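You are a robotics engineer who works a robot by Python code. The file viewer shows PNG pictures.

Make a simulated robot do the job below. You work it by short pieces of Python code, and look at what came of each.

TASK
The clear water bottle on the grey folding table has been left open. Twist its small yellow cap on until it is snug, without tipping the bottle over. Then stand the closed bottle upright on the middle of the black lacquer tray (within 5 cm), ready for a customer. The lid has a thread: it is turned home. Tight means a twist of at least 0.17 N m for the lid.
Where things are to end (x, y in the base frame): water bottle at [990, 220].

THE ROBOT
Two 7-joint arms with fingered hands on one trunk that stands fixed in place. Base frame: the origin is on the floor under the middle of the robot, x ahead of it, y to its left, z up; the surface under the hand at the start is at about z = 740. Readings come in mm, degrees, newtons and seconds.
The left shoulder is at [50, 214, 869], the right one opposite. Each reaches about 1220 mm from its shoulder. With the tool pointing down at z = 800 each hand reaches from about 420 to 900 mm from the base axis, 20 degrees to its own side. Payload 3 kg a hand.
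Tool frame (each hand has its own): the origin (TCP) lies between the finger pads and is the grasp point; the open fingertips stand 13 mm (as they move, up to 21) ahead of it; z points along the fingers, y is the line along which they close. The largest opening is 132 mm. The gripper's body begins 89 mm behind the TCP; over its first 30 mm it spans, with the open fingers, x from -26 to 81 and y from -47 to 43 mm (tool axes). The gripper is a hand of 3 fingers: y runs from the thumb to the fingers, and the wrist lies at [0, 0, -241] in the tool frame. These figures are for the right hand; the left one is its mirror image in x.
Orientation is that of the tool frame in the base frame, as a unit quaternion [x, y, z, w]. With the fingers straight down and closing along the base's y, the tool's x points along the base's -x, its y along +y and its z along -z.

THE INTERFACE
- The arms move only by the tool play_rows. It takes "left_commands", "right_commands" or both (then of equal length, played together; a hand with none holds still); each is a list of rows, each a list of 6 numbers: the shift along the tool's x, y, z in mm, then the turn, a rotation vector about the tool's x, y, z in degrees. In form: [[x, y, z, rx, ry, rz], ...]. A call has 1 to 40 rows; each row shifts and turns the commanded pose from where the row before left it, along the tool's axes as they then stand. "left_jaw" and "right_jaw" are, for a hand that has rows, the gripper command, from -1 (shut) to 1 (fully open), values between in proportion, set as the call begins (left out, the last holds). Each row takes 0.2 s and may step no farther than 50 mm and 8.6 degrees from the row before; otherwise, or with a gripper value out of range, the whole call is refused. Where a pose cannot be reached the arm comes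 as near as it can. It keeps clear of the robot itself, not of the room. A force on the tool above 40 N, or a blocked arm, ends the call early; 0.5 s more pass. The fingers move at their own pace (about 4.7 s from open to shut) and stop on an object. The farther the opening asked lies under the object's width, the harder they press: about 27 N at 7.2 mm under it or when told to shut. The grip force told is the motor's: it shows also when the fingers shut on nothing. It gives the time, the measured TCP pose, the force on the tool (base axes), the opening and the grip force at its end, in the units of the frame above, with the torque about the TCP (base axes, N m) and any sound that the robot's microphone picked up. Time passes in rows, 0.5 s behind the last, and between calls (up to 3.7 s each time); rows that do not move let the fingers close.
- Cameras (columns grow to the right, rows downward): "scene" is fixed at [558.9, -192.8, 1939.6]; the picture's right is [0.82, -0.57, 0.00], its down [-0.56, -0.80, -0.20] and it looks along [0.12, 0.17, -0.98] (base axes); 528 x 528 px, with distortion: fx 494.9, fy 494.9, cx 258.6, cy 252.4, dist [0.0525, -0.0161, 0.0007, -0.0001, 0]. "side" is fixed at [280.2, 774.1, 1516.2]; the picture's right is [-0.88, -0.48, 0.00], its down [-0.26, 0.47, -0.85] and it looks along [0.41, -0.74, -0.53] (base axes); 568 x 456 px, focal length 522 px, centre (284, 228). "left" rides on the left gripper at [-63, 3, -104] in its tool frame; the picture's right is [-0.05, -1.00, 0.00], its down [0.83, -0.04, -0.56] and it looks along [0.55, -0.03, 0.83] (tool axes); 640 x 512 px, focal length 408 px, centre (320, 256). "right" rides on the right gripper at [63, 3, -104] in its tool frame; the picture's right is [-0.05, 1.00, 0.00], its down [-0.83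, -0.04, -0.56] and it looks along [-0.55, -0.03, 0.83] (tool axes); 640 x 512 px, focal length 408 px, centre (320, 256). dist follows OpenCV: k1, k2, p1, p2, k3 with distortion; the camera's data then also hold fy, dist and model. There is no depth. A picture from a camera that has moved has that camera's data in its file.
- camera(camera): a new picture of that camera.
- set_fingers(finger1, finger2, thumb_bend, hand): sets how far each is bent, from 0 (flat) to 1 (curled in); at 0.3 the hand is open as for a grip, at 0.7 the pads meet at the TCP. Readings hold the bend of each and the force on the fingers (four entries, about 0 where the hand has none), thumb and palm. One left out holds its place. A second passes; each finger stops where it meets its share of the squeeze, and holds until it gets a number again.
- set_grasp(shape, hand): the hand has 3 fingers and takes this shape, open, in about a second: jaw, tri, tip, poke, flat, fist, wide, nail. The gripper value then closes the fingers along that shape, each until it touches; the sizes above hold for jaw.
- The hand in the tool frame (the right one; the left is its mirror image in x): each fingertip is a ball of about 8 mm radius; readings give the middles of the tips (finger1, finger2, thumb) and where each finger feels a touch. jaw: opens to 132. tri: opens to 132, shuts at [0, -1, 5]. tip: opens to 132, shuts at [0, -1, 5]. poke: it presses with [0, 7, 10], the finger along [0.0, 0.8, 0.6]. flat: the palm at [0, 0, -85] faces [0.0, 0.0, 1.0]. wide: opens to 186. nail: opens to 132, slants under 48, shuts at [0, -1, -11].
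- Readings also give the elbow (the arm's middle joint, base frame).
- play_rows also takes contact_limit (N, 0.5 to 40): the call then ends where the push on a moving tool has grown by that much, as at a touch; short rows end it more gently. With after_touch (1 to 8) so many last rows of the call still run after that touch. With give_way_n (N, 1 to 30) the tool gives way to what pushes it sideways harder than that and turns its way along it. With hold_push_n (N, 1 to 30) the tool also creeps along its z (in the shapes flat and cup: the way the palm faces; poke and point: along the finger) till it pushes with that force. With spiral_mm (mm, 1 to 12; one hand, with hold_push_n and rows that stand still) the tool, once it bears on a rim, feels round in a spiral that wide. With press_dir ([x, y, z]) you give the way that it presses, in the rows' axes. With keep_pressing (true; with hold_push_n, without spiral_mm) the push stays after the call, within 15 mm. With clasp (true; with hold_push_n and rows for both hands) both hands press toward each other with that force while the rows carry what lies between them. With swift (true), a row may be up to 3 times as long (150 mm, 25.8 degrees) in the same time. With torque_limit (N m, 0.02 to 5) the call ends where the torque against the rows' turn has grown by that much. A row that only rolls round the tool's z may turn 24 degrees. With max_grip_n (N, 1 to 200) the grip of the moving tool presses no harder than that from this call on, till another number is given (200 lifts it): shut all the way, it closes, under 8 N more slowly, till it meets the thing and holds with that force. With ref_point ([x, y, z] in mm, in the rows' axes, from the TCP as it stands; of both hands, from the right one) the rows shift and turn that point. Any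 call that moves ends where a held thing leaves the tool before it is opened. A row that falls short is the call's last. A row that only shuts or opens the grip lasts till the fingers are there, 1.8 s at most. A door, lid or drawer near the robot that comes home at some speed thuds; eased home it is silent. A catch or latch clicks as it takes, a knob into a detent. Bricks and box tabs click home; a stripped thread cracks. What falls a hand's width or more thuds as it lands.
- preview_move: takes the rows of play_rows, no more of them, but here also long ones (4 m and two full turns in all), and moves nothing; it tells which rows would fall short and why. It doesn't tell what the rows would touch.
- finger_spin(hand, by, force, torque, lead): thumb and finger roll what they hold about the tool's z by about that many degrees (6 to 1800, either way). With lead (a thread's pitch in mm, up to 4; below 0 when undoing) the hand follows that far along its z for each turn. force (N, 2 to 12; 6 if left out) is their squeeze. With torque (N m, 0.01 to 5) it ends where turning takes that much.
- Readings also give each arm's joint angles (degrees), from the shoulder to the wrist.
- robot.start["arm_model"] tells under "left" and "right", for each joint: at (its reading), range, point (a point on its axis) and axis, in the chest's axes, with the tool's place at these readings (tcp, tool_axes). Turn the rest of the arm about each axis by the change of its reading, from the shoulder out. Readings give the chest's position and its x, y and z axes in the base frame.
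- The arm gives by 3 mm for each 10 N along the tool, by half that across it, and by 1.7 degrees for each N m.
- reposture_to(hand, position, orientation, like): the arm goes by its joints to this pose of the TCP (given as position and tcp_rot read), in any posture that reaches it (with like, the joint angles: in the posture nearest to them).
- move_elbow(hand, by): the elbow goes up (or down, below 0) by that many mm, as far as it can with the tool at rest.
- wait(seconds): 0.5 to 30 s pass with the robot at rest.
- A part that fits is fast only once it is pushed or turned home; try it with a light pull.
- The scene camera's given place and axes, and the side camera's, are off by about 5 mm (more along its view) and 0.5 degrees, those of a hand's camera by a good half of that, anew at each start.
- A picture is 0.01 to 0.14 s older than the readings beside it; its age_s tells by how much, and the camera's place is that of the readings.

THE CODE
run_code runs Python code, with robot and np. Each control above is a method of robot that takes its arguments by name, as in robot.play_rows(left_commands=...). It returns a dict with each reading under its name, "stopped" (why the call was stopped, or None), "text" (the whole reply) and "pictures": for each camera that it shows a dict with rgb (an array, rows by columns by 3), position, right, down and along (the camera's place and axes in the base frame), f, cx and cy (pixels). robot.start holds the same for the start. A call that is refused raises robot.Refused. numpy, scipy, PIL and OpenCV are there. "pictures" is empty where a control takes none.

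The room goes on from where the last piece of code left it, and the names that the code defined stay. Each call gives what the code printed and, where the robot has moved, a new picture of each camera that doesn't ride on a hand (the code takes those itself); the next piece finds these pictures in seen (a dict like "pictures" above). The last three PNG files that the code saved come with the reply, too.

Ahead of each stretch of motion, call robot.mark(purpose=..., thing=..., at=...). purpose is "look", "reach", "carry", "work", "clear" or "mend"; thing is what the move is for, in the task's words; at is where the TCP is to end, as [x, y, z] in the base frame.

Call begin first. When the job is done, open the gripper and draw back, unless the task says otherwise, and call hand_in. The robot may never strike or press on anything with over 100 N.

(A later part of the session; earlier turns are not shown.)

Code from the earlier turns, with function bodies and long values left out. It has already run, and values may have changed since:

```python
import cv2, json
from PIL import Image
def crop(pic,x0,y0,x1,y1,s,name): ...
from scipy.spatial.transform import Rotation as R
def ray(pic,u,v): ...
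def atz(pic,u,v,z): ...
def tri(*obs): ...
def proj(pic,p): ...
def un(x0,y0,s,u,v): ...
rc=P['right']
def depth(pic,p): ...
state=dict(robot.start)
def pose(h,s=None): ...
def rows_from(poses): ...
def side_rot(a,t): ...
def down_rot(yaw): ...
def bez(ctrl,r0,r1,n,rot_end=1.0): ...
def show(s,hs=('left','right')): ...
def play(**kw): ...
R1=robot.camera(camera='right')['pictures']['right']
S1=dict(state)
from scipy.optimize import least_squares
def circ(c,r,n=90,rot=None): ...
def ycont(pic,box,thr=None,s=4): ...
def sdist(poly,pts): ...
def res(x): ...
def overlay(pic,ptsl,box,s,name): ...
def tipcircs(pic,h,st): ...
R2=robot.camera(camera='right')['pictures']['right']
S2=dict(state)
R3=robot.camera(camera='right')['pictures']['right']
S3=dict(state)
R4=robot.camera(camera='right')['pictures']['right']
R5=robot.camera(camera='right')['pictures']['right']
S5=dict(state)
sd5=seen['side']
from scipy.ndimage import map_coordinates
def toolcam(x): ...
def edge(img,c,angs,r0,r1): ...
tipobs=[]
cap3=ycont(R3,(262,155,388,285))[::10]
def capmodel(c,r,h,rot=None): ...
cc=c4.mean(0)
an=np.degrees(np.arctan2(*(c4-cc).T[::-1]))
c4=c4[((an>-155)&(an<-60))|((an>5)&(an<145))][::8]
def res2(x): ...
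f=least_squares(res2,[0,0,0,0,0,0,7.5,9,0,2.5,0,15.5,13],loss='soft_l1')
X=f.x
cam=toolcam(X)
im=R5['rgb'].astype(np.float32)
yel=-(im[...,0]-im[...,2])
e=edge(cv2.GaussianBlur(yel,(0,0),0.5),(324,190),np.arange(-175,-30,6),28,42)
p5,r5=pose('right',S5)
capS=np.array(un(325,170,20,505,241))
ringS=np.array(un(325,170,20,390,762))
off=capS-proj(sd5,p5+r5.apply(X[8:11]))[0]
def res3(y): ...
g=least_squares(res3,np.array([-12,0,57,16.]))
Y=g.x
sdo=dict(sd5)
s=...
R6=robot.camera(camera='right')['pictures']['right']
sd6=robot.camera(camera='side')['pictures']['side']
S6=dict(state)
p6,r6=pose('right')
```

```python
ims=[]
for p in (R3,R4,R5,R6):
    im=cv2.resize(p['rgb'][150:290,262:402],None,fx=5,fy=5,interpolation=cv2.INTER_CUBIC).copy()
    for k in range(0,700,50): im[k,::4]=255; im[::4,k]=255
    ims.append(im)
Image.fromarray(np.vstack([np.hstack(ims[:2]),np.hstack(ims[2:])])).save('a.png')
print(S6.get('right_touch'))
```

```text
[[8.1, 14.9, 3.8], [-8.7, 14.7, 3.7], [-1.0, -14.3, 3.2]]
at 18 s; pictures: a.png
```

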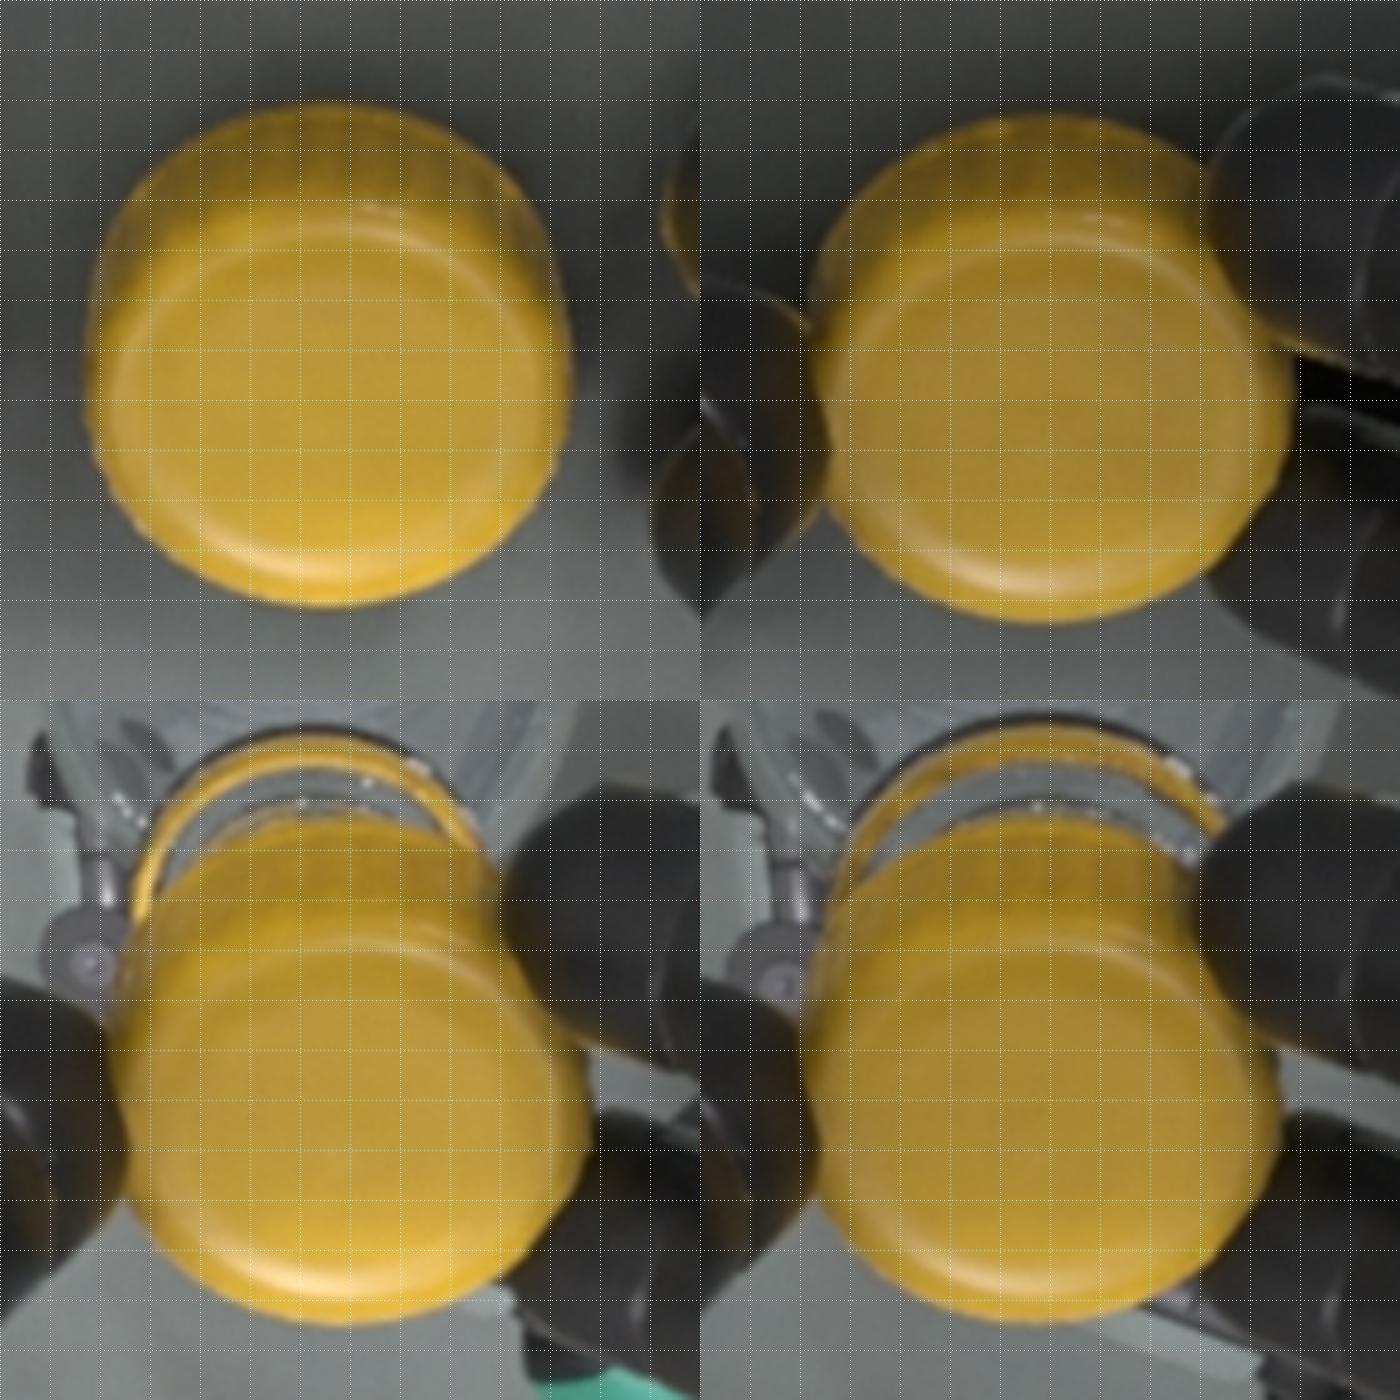

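```python
robot.mark(purpose='carry',thing='yellow cap',at=[642,-164.5,959])
s=play(right_commands=[[-0.3,0.9,1.5,0,0,0]]+[[0,0,1.2,0,0,0]]*12,contact_limit=3)
print(s['text'])
def look():
    a=robot.camera(camera='right')['pictures']['right']; b=robot.camera(camera='side')['pictures']['side']
    crop(a,200,20,460,320,4,'a.png'); crop(b,320,175,370,225,16,'b.png'); return a,b
R7,sd7=look(); S7=dict(state)
```

```text
t: 19.4
left_position: [640.5, -158.0, 840.0]
left_tcp_rot: [0.438, 0.629, -0.367, 0.527]
left_contact_force: [-0.6, -0.5, -0.7]
left_wrist_torque: [-0.02, 0.0, -0.02]
left_grip_width: 55.8
left_gripper_force: 20.3
left_shape: jaw
left_bend: [0.54, 0.54, 0.52]
left_finger forces: [9.6, 9.4, 0.0, 0.0, 18.4, 0.1]
left_fingertips: [[-11.7, 34.2, 4.7], [11.7, 34.2, 5.2], [-0.2, -38.0, 4.0]]
left_touch: [[-11.6, 28.6, 5.0], [11.8, 29.4, 5.0], [-0.1, -31.4, 3.6]]
left_joint angles: [-27.0, 18.1, 30.2, 26.9, 78.2, 16.7, -82.2]
left_elbow: [469.5, 236.6, 1087.3]
right_position: [641.0, -165.2, 966.2]
right_tcp_rot: [-0.587, 0.81, 0.0, 0.002]
right_contact_force: [0.4, 0.3, 1.5]
right_wrist_torque: [-0.03, -0.04, -0.02]
right_grip_width: 24.8
right_gripper_force: 20.0
right_shape: jaw
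right_bend: [0.64, 0.63, 0.63]
right_finger forces: [10.1, 10.4, 0.1, 0.0, 18.1, 0.0]
right_fingertips: [[12.0, 19.1, 3.6], [-12.2, 18.6, 4.9], [0.8, -20.2, 2.9]]
right_touch: [[7.6, 14.5, 4.2], [-9.3, 15.0, 3.3], [0.1, -13.7, 3.1]]
right_joint angles: [-16.0, 10.5, 9.5, 18.3, -16.6, 24.8, -151.4]
right_elbow: [419.5, -203.2, 1360.8]
right joints allow a turn about the tool's z of: [340.0, -20.0]
chest position: [0.3, 0.7, 953.0]
chest axes: [[1.0, 0.0, 0.0], [0.0, 1.0, 0.0], [0.0, 0.0, 1.0]]
stopped in row 6 (right hand): the force on the tool changed by as much as was asked; the commanded pose now lies on the row's line, as far along as the tool got
at 19 s; pictures: scene, side, a.png, b.png
```

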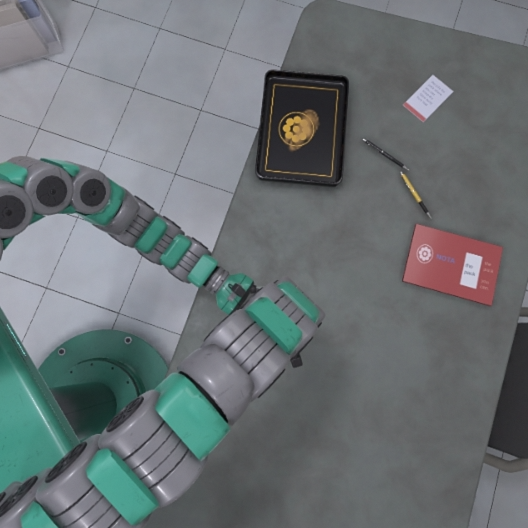

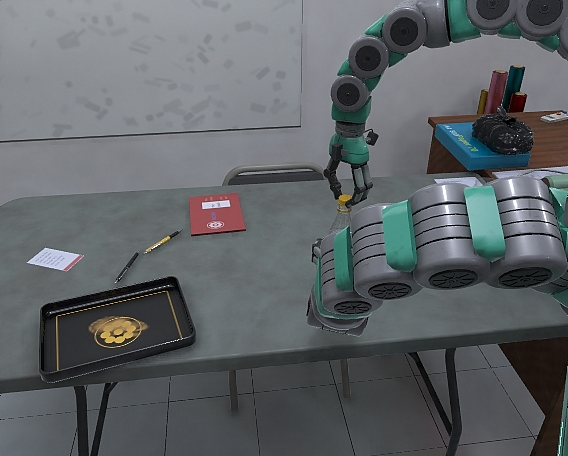

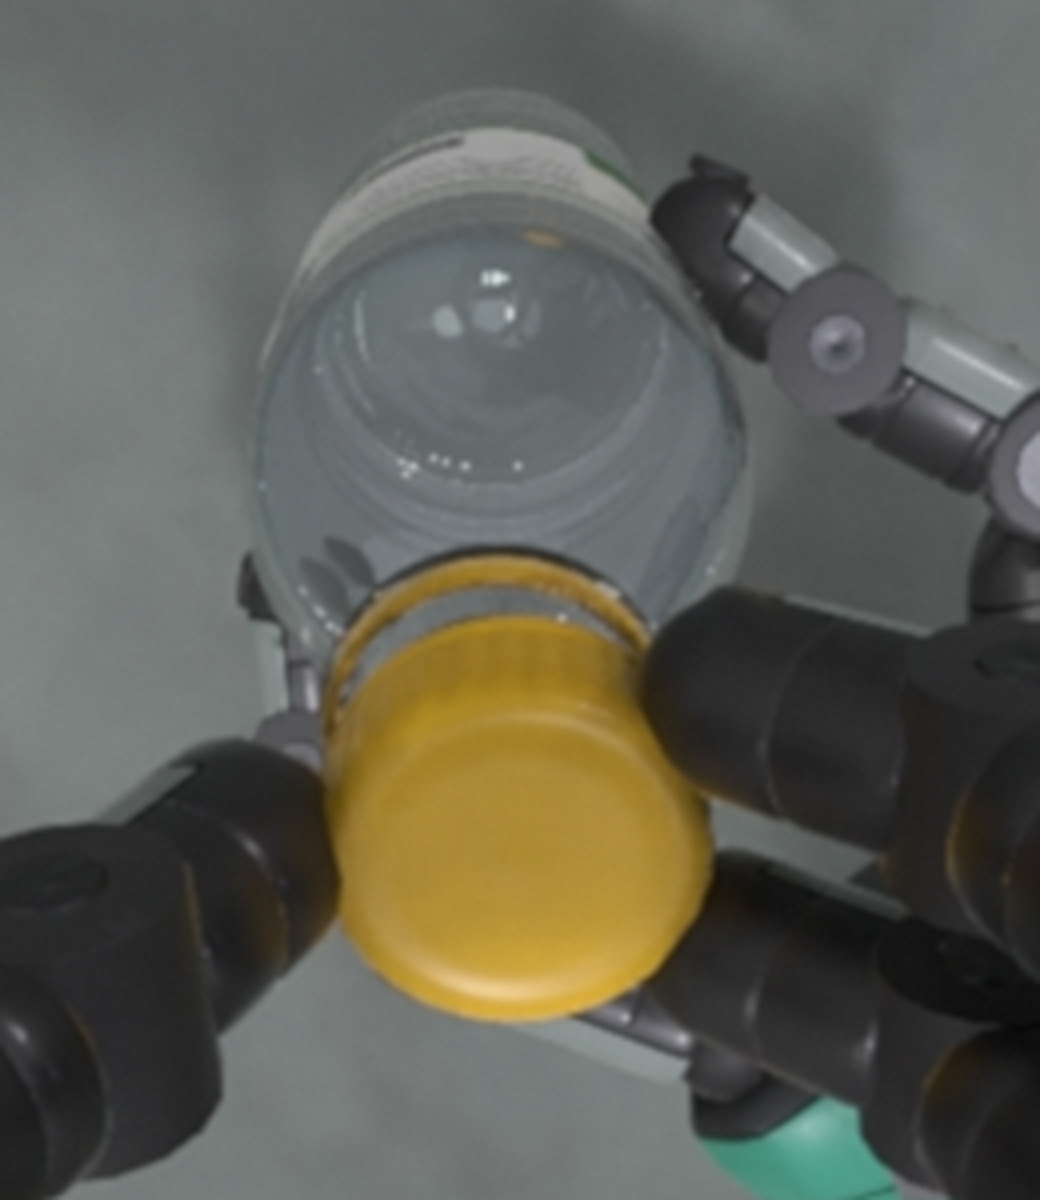

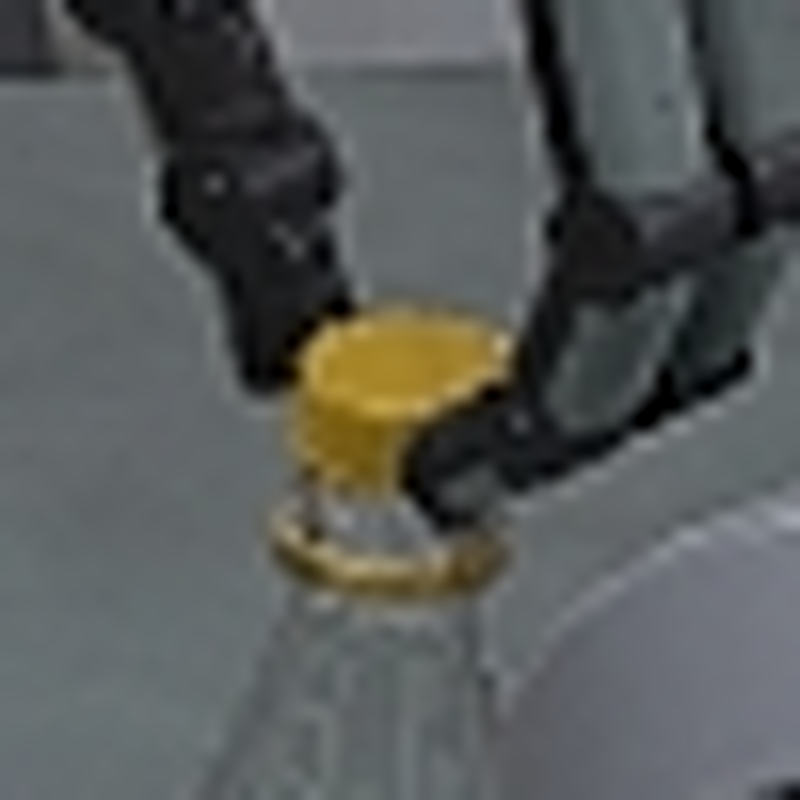

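```python
def yimg(p): 
    im=p['rgb'].astype(np.float32); return cv2.GaussianBlur(-(im[...,0]-im[...,2]),(0,0),0.6)
# cap shape from R3, calibrated camera
e3=edge(yimg(R3),(327.5,221),np.arange(0,360,6),42,58)
g=least_squares(lambda x:np.r_[sdist(proj(cam,capmodel(x[:3],x[3],x[4])),e3),(x[2]+x[4]-13.6)*5],[0,1,0,15.5,13]); print('cap R3',g.x,np.std(g.fun)); cr,ch,cz=g.x[3],g.x[4],g.x[2]
e7=np.vstack([edge(yimg(R7),(329,224),np.arange(-145,-60,5),44,54),edge(yimg(R7),(329,224),np.arange(0,150,6),42,56)])
g=least_squares(lambda x:np.r_[sdist(proj(cam,capmodel(x[:3],cr,ch,R.from_rotvec([x[3],x[4],0],degrees=True))),e7),(x[2]-cz)*2,x[3:]/8],[0,1,0,0,0]); print('cap R7',g.x,np.std(g.fun)); CP=g.x
capb=CP[:3]+R.from_rotvec([CP[3],CP[4],0],degrees=True).apply([0,0,ch]); print('cap bottom',capb)
for p,z,c,rr_,an in((R5,60.6,(324,190),(28,42),(-175,-30)),(R6,30.2,(329,194),(35,46),(-155,-35)),(R7,26.4,(324,198),(35,48),(-165,-35))):
    e=edge(yimg(p),c,np.arange(*an,4),*rr_)
    for fix in (None,15.8):
        g=least_squares(lambda y:np.r_[sdist(proj(cam,np.vstack([circ([y[0],y[1],z+1.2],y[2]),circ([y[0],y[1],z-1.2],y[2])])),e),0 if fix is None else (y[2]-fix)*50],[0,0,16.]); print(z,np.round(g.x,2),np.std(g.fun))
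cam['rgb']=R7['rgb']
overlay(cam,[capmodel(CP[:3],cr,ch,R.from_rotvec([CP[3],CP[4],0],degrees=True)),circ([g.x[0],g.x[1],27.6],15.8)],(260,140,400,290),7,'a.png')
```

```text
cap R3 [ 0.43770416  1.24192284  0.47399782 15.25707516 13.12533943] 0.7124371615294692
cap R7 [ 0.04528351  1.75829857 -0.34075298  0.94984639 -3.67532103] 0.3599462816829088
cap bottom [-0.79604463  1.54086655 12.75578952]
60.6 [-13.21   0.21  15.89] 0.4048992714630196
60.6 [-13.1    0.19  15.8 ] 0.40801958784280706
30.2 [-0.7   2.74 15.23] 0.16587587433311016
30.2 [-1.35  2.79 15.8 ] 0.2943294058792912
26.4 [-1.23  0.41 15.8 ] 0.28485743105714995
26.4 [-1.23  0.41 15.8 ] 0.28486647612892313
at 19 s; pictures: a.png
```

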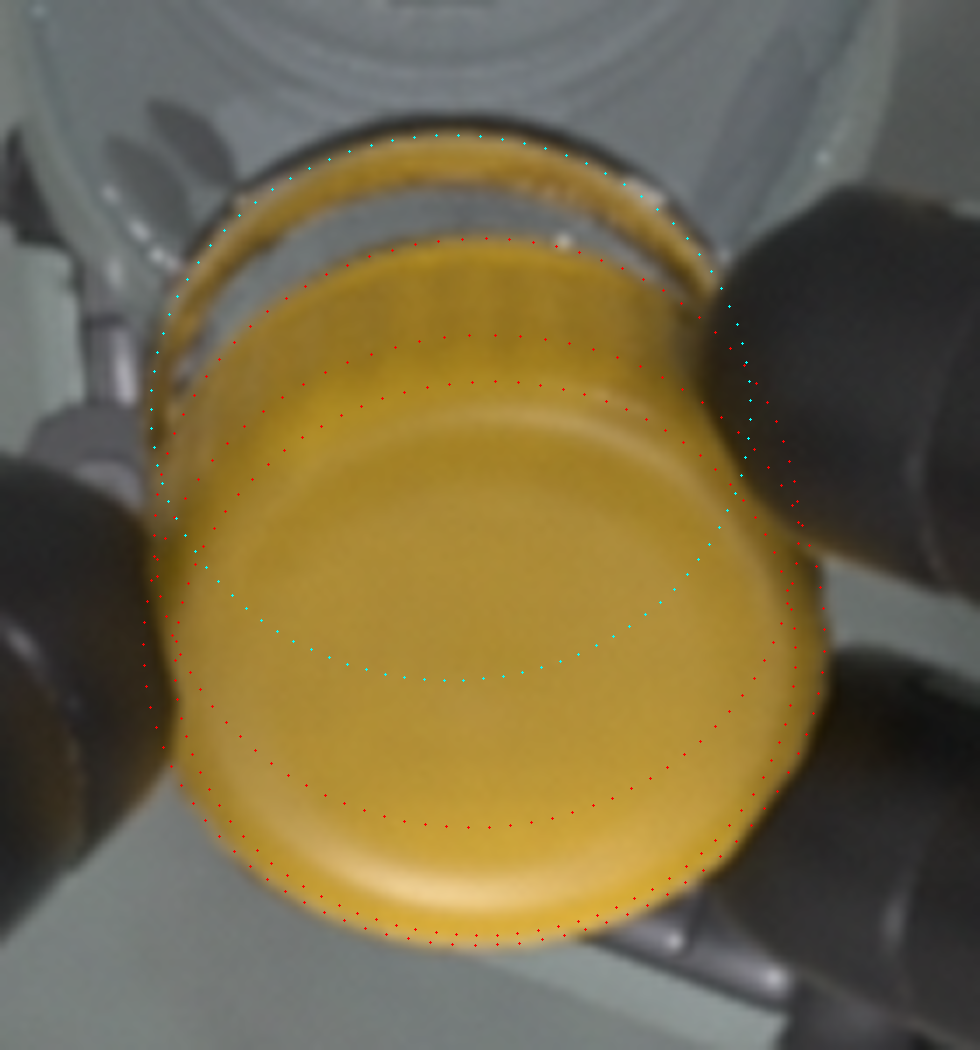

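```python
robot.mark(purpose='work',thing='yellow cap',at=[642,-165,959])
s=play(right_commands=[[-0.25,-0.55,0,0,0,0]]*2+[[0]*6]*4,hold_push_n=4)
print(s['text'])
R8,sd8=look(); S8=dict(state)
```

```text
t: 21.0
left_position: [640.4, -158.0, 840.0]
left_tcp_rot: [0.439, 0.629, -0.367, 0.527]
left_contact_force: [0.2, -0.6, 0.1]
left_mean force: [0.84, -0.19, -0.09]
left_wrist_torque: [0.01, 0.02, 0.03]
left_grip_width: 55.6
left_gripper_force: 20.3
left_shape: jaw
left_bend: [0.54, 0.54, 0.52]
left_finger forces: [9.4, 9.4, 0.1, 0.0, 18.7, 0.1]
left_fingertips: [[-11.7, 34.2, 4.7], [11.7, 34.2, 5.2], [-0.2, -38.0, 4.0]]
left_touch: [[-12.1, 29.0, 4.8], [11.7, 29.0, 5.0], [-0.2, -33.4, 4.7]]
left_joint angles: [-27.0, 18.1, 30.2, 26.9, 78.2, 16.7, -82.2]
left_elbow: [469.5, 236.6, 1087.3]
right_position: [641.8, -164.4, 959.9]
right_tcp_rot: [-0.587, 0.81, 0.001, 0.0]
right_contact_force: [-0.6, 1.2, -0.6]
right_mean force: [-0.03, -0.1, -0.21]
right_wrist_torque: [0.04, 0.02, -0.01]
right_grip_width: 24.7
right_gripper_force: 19.7
right_shape: jaw
right_bend: [0.64, 0.64, 0.63]
right_finger forces: [10.1, 10.3, 0.1, 0.0, 17.8, 0.0]
right_fingertips: [[12.0, 19.1, 3.6], [-12.2, 18.6, 4.9], [-0.1, -20.3, 3.9]]
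right_touch: [[7.5, 14.9, 3.6], [-8.5, 14.4, 4.5], [0.3, -13.8, 1.9]]
right_joint angles: [-16.0, 10.7, 9.5, 18.3, -16.7, 24.6, -151.3]
right_elbow: [421.0, -204.5, 1358.7]
right joints allow a turn about the tool's z of: [340.0, -20.0]
chest position: [0.3, 0.7, 953.0]
chest axes: [[1.0, 0.0, 0.0], [0.0, 1.0, 0.0], [0.0, 0.0, 1.0]]
at 21 s; pictures: scene, side, a.png, b.png
```

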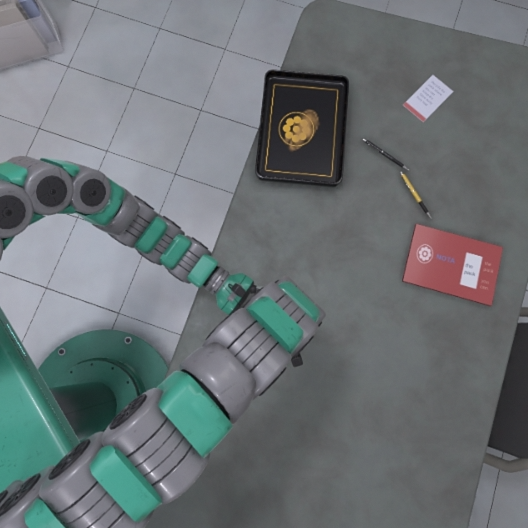

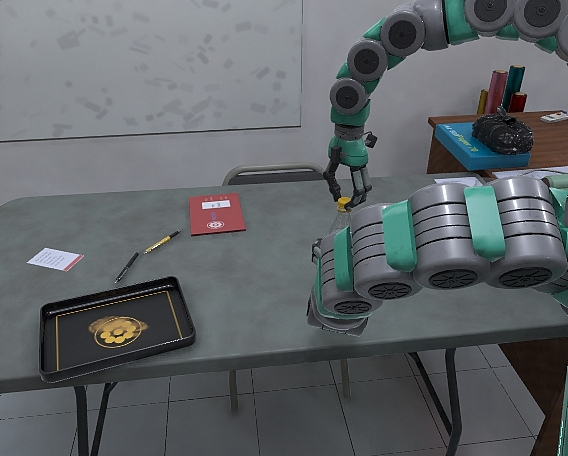

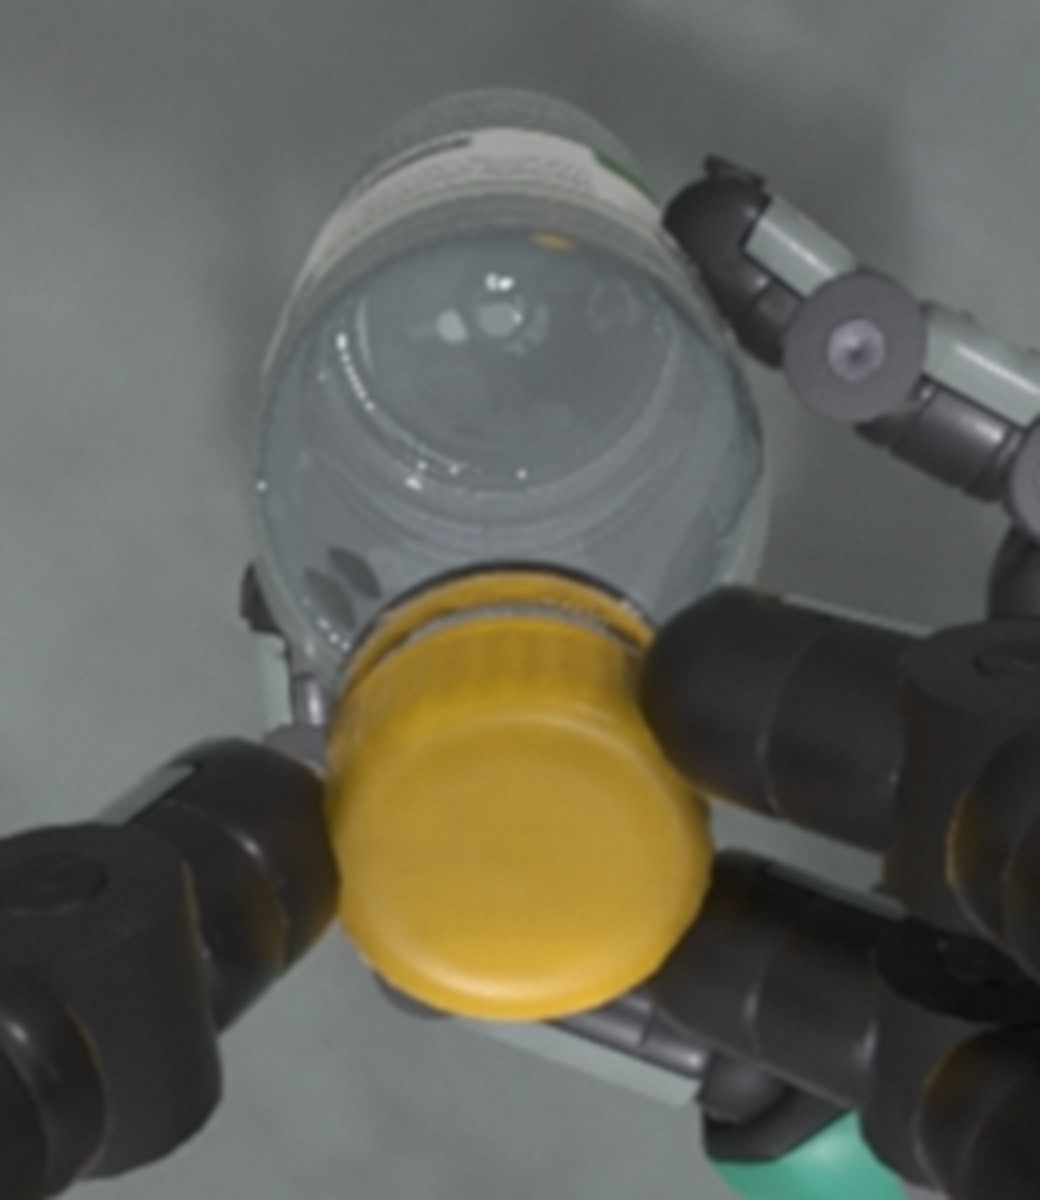

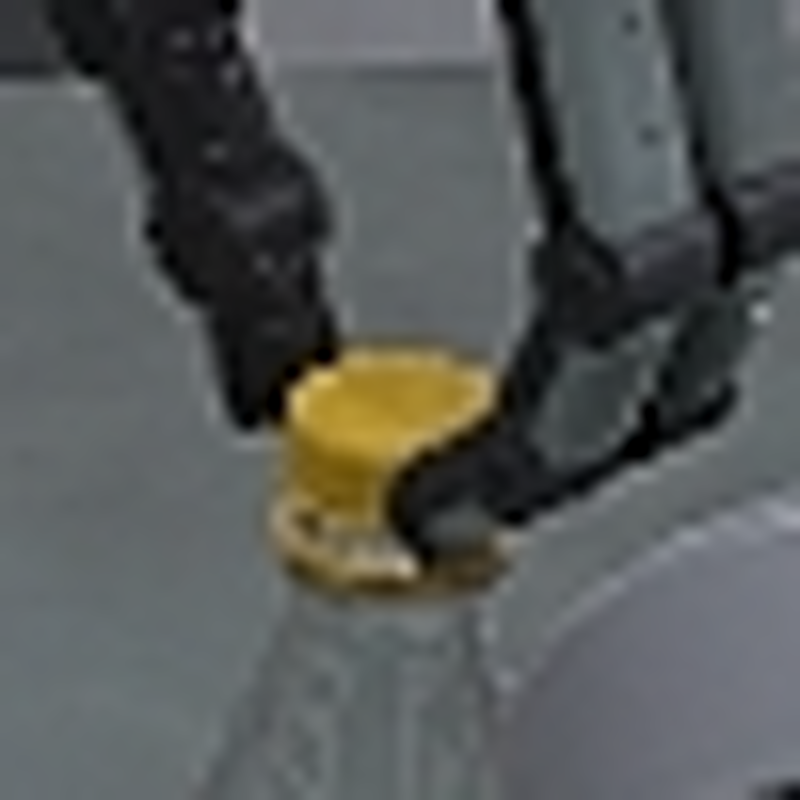

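```python
robot.mark(purpose='work',thing='yellow cap',at=[641,-164,956])
s=play(right_commands=[[0]*6]*3+[[0,0,0,0,0,4]]+[[0,0,0,0,0,8]]*23,hold_push_n=5,torque_limit=0.24,ref_point=[-0.3,1.6,0])
print(s['text'])
R9,sd9=look(); S9=dict(state)
L9=robot.camera(camera='left')['pictures']['left']; Image.fromarray(L9['rgb']).save('c.png')
def yaw(h='right'):
    y=pose(h)[1].apply([0,1,0]); return np.degrees(np.arctan2(-y[0],y[1]))
print(yaw())
```

```text
t: 26.9
left_position: [640.3, -158.1, 840.0]
left_tcp_rot: [0.438, 0.629, -0.367, 0.527]
left_contact_force: [-1.1, -0.3, 0.6]
left_wrist_torque: [-0.05, -0.04, -0.04]
left_grip_width: 55.6
left_gripper_force: 19.6
left_shape: jaw
left_bend: [0.54, 0.54, 0.52]
left_finger forces: [9.6, 9.4, 0.1, 0.1, 19.8, 0.0]
left_fingertips: [[-11.7, 34.2, 4.7], [11.7, 34.2, 5.2], [-0.4, -39.1, 4.2]]
left_touch: [[-11.8, 29.4, 5.1], [12.4, 29.7, 5.3], [0.2, -33.3, 3.9]]
left_joint angles: [-27.0, 18.1, 30.2, 26.9, 78.2, 16.7, -82.1]
left_elbow: [469.6, 238.4, 1090.0]
right_position: [639.2, -162.6, 955.8]
right_tcp_rot: [0.847, 0.531, 0.0, 0.001]
right_contact_force: [0.2, 0.0, 2.5]
right_wrist_torque: [0.04, -0.08, -0.02]
right_grip_width: 24.8
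right_gripper_force: 19.5
right_shape: jaw
right_bend: [0.64, 0.64, 0.63]
right_finger forces: [11.2, 11.0, 0.1, 0.0, 18.3, 0.0]
right_fingertips: [[12.0, 19.1, 3.6], [-10.6, 19.6, 4.2], [-0.1, -20.3, 3.9]]
right_touch: [[8.5, 15.0, 4.5], [-9.6, 15.2, 3.7], [0.8, -15.1, 2.9]]
right_joint angles: [6.2, 10.6, -9.6, 18.7, 16.8, 24.3, 25.0]
right_elbow: [415.5, -156.2, 1354.8]
right joints allow a turn about the tool's z of: [150.0, -210.0]
chest position: [0.3, 0.7, 953.0]
chest axes: [[1.0, 0.0, 0.0], [0.0, 1.0, 0.0], [0.0, 0.0, 1.0]]
-115.83122531373536
at 27 s; pictures: scene, side, a.png, b.png, c.png
```

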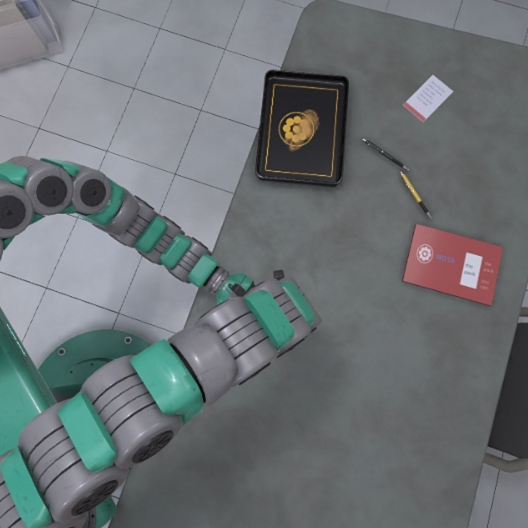

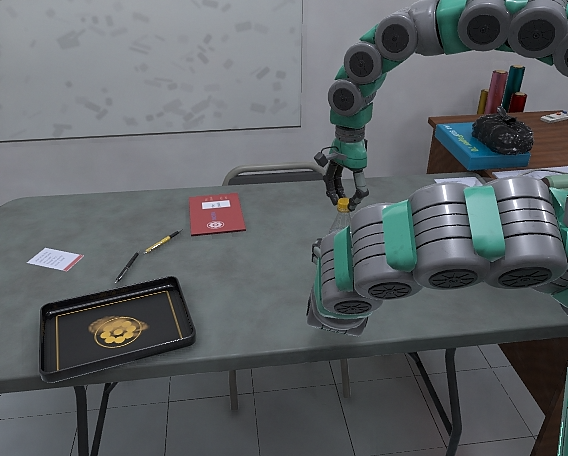

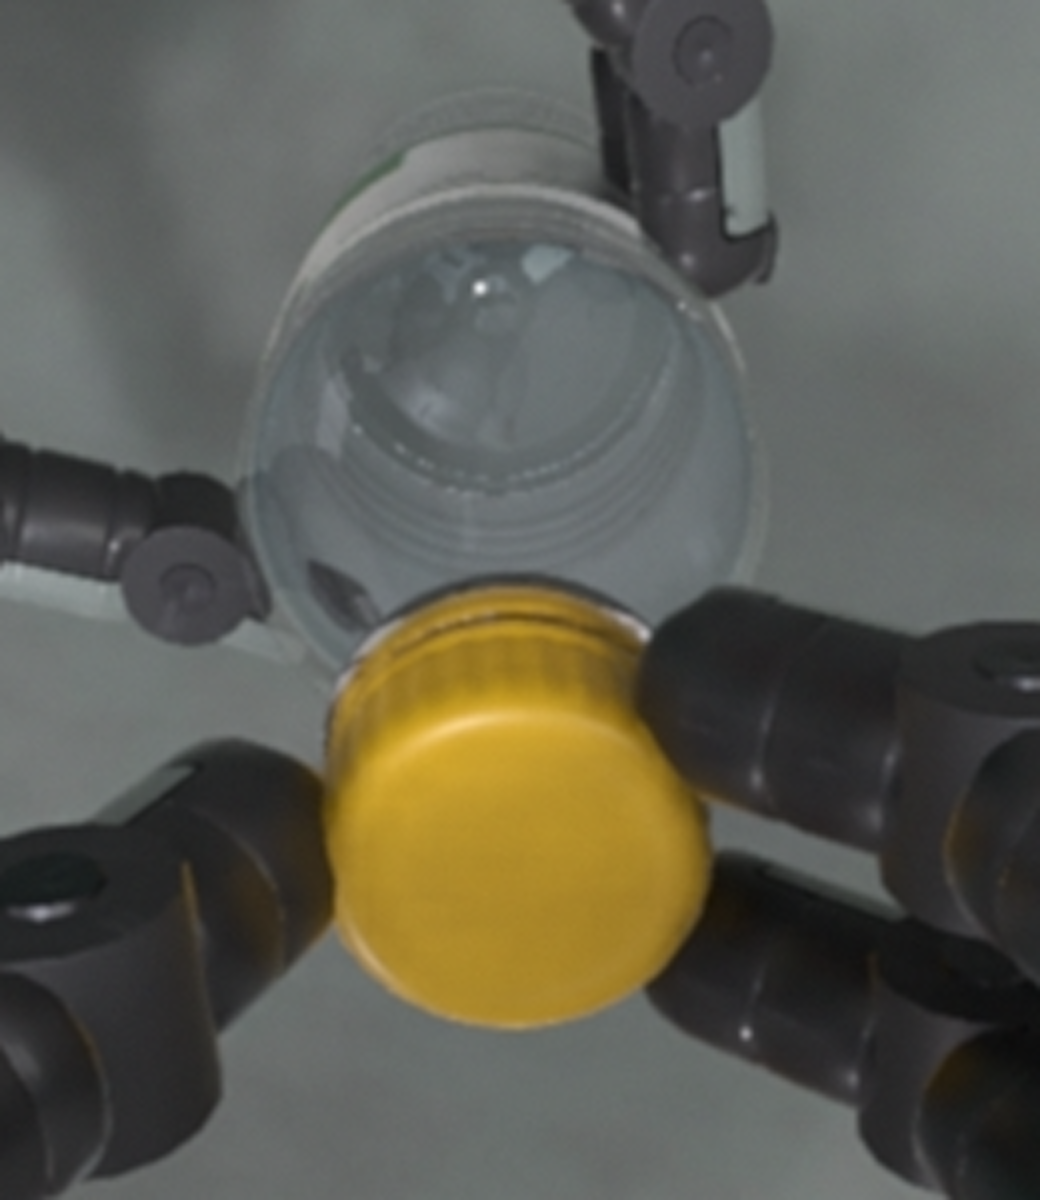

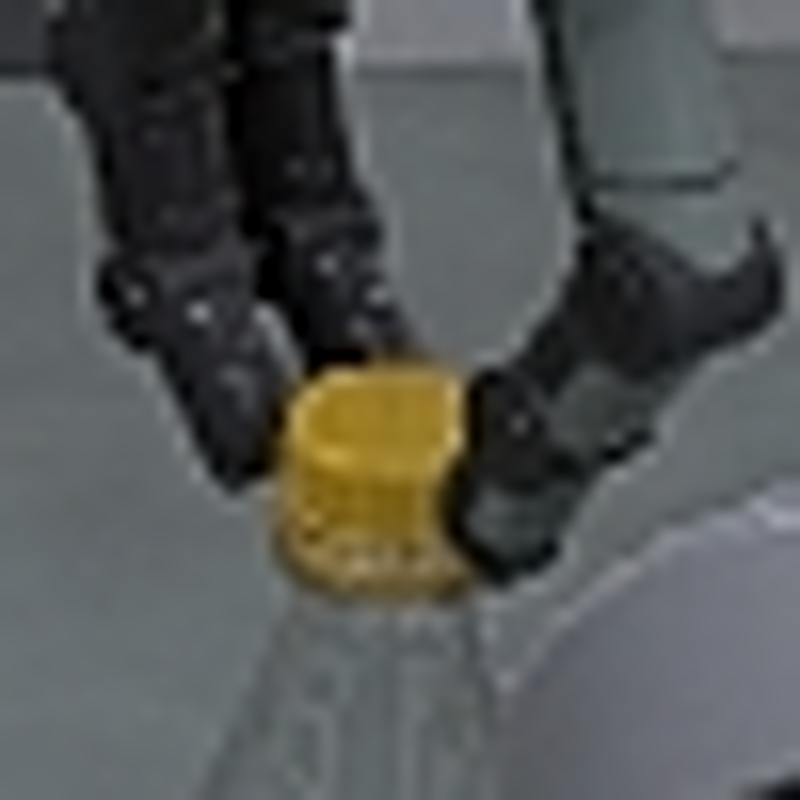

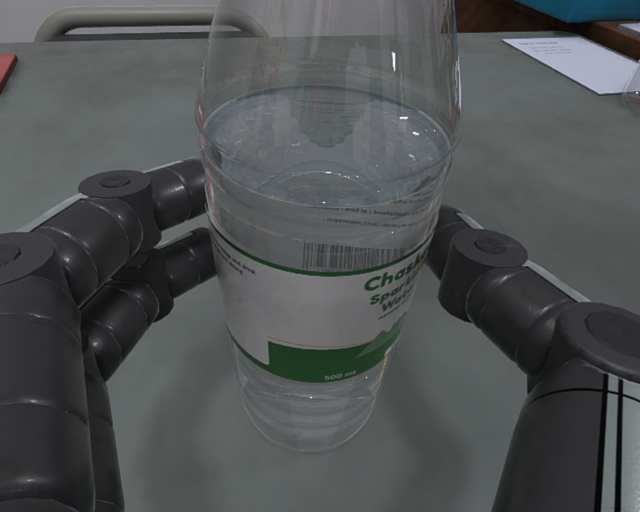

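```python
robot.mark(purpose='work',thing='yellow cap',at=[641,-164,955])
s=play(right_commands=[[0,0,0,0,0,5.5]]*26,hold_push_n=4,torque_limit=0.25,ref_point=[-0.3,1.6,0])
print(s['text'])
R10,sd10=look(); S10=dict(state)
L10=robot.camera(camera='left')['pictures']['left']; Image.fromarray(L10['rgb']).save('c.png')
print(yaw())
```

```text
t: 31.5
left_position: [640.2, -158.3, 840.0]
left_tcp_rot: [0.444, 0.625, -0.372, 0.524]
left_contact_force: [1.0, -0.8, 0.3]
left_wrist_torque: [0.01, 0.0, -0.22]
left_grip_width: 55.6
left_gripper_force: 19.9
left_shape: jaw
left_bend: [0.54, 0.54, 0.52]
left_finger forces: [10.1, 10.2, 0.1, 0.0, 19.6, 0.0]
left_fingertips: [[-11.7, 34.2, 4.7], [11.7, 34.2, 5.2], [0.7, -37.9, 4.3]]
left_touch: [[-10.7, 28.8, 4.6], [11.9, 29.2, 5.3], [0.5, -32.5, 3.2]]
left_joint angles: [-26.6, 18.2, 29.4, 26.7, 77.8, 17.1, -81.0]
left_elbow: [472.0, 234.3, 1087.8]
right_position: [641.2, -163.6, 955.7]
right_tcp_rot: [0.983, -0.184, 0.001, 0.001]
right_contact_force: [-0.1, 0.3, 1.7]
right_wrist_torque: [-0.04, 0.0, 0.22]
right_grip_width: 24.4
right_gripper_force: 19.5
right_shape: jaw
right_bend: [0.64, 0.64, 0.63]
right_finger forces: [10.8, 9.8, 0.0, 0.1, 18.4, 0.1]
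right_fingertips: [[12.0, 19.1, 3.6], [-11.5, 19.0, 4.6], [-0.1, -20.3, 3.9]]
right_touch: [[9.3, 14.3, 3.9], [-9.0, 15.6, 4.0], [-0.1, -13.2, 2.6]]
right_joint angles: [15.0, 10.1, -16.5, 17.7, 28.8, 25.3, 106.9]
right_elbow: [413.0, -145.3, 1347.2]
right joints allow a turn about the tool's z of: [60.0, -300.0]
chest position: [0.3, 0.7, 953.0]
chest axes: [[1.0, 0.0, 0.0], [0.0, 1.0, 0.0], [0.0, 0.0, 1.0]]
stopped in row 17 (right hand): the torque grew by the amount asked; the commanded pose is now the measured one
158.7957765964486
at 31 s; pictures: scene, side, a.png, b.png, c.png
```

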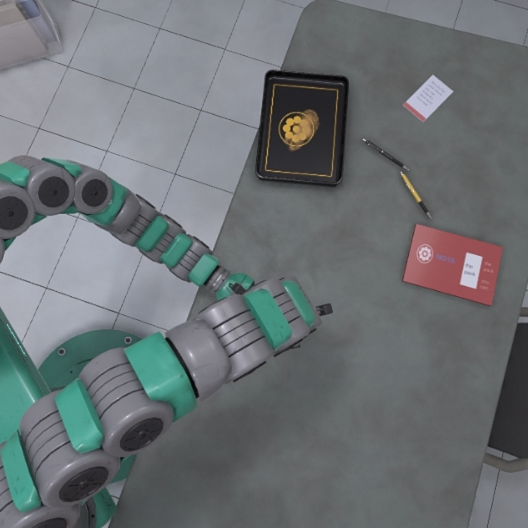

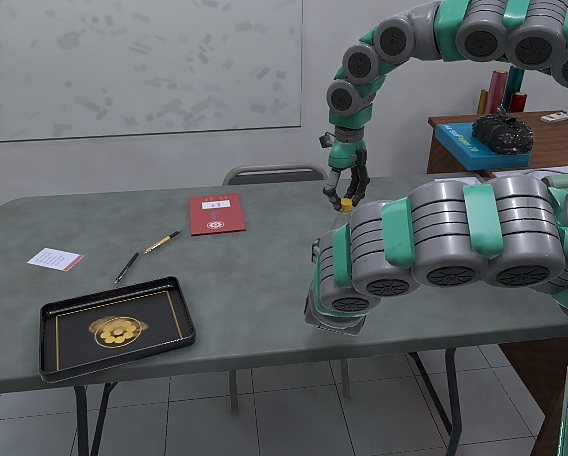

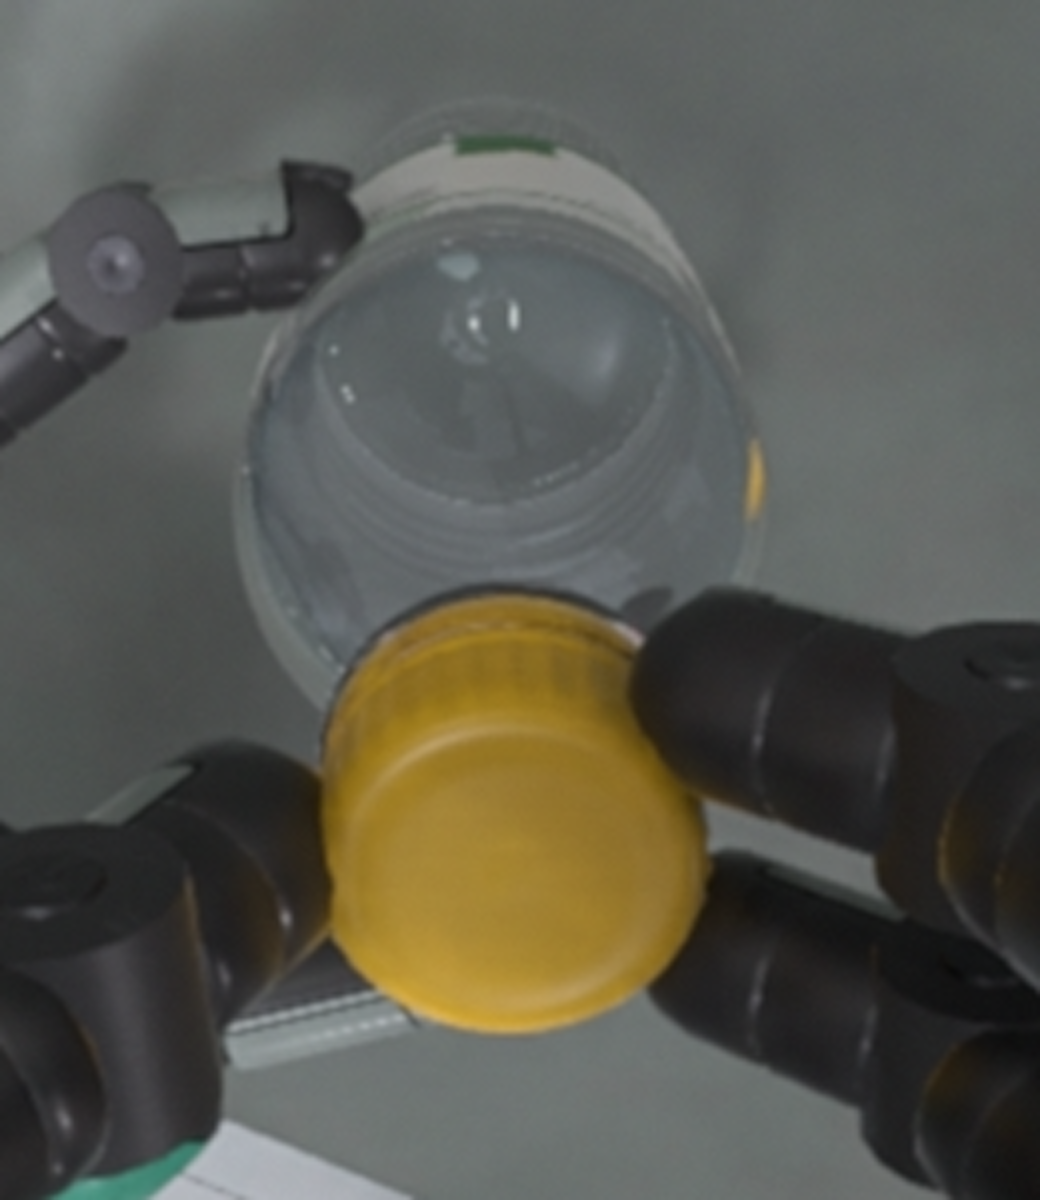

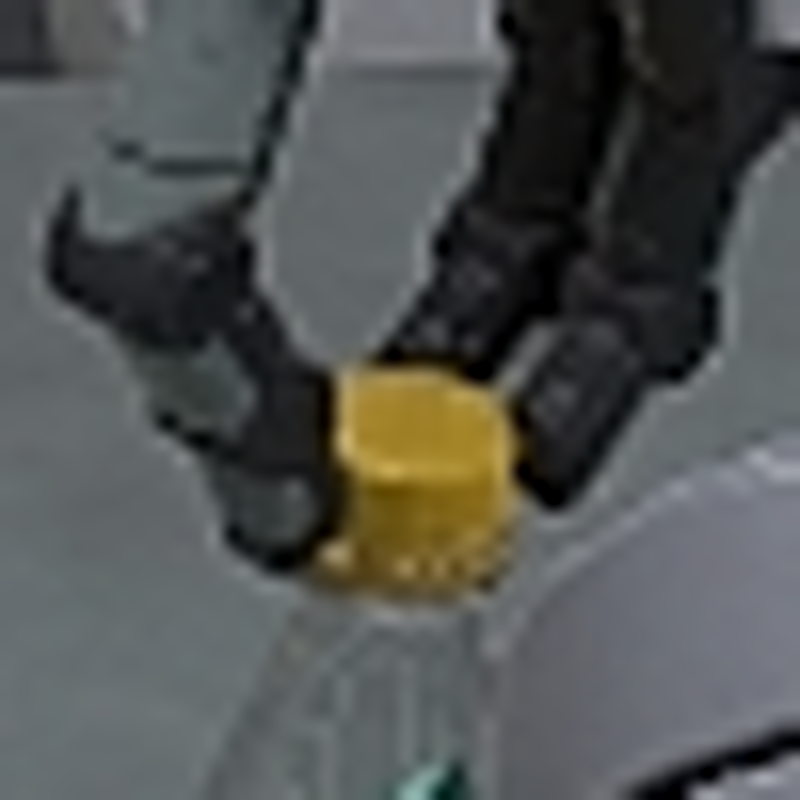

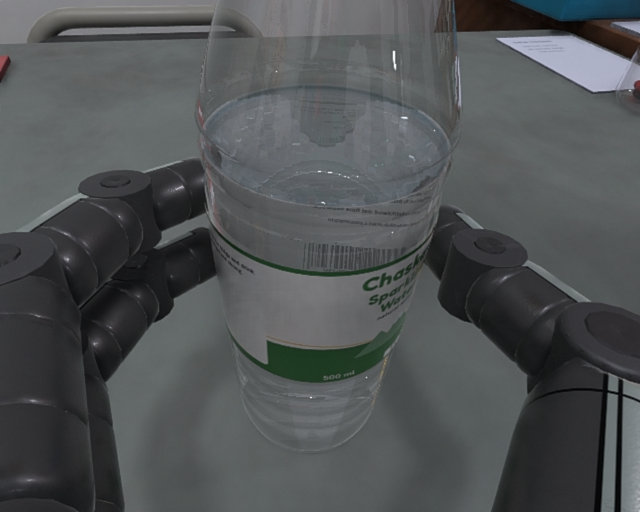

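```python
robot.mark(purpose='work',thing='yellow cap',at=[641,-163.6,957.5])
s=play(right_commands=[[0,0,-0.8,0,0,0]]*3+[[0]*6]*2)
print(s['text'])
R11,sd11=look(); S11=dict(state)
```

```text
t: 32.5
left_position: [640.3, -158.5, 840.1]
left_tcp_rot: [0.442, 0.627, -0.37, 0.524]
left_contact_force: [1.7, -1.1, 0.0]
left_mean force: [1.42, -0.55, 0.07]
left_wrist_torque: [-0.01, 0.05, -0.23]
left_grip_width: 55.6
left_gripper_force: 19.9
left_shape: jaw
left_bend: [0.54, 0.54, 0.52]
left_finger forces: [10.4, 10.3, 0.0, 0.0, 19.5, 0.0]
left_fingertips: [[-11.7, 34.2, 4.7], [11.7, 34.2, 5.2], [0.7, -37.9, 4.3]]
left_touch: [[-12.4, 28.7, 5.5], [12.0, 29.1, 5.0], [0.3, -32.7, 4.1]]
left_joint angles: [-26.7, 18.2, 29.4, 26.7, 77.8, 17.1, -81.0]
left_elbow: [470.1, 233.4, 1091.3]
right_position: [642.2, -162.9, 955.4]
right_tcp_rot: [0.983, -0.184, 0.001, 0.001]
right_contact_force: [-1.7, -0.7, -2.0]
right_mean force: [-0.97, -0.11, -2.27]
right_wrist_torque: [-0.02, -0.04, 0.23]
right_grip_width: 24.4
right_gripper_force: 19.9
right_shape: jaw
right_bend: [0.64, 0.63, 0.63]
right_finger forces: [10.4, 9.7, 0.0, 0.0, 17.2, 0.1]
right_fingertips: [[12.3, 18.7, 5.8], [-12.3, 19.5, 5.0], [-0.1, -20.3, 3.9]]
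right_touch: [[8.6, 13.5, 5.0], [-9.2, 14.8, 4.4], [0.6, -13.5, 3.1]]
right_joint angles: [15.0, 10.2, -16.5, 17.6, 28.7, 25.4, 107.0]
right_elbow: [414.7, -148.4, 1346.3]
right joints allow a turn about the tool's z of: [60.0, -300.0]
chest position: [0.3, 0.7, 953.0]
chest axes: [[1.0, 0.0, 0.0], [0.0, 1.0, 0.0], [0.0, 0.0, 1.0]]
at 33 s; pictures: scene, side, a.png, b.png
```

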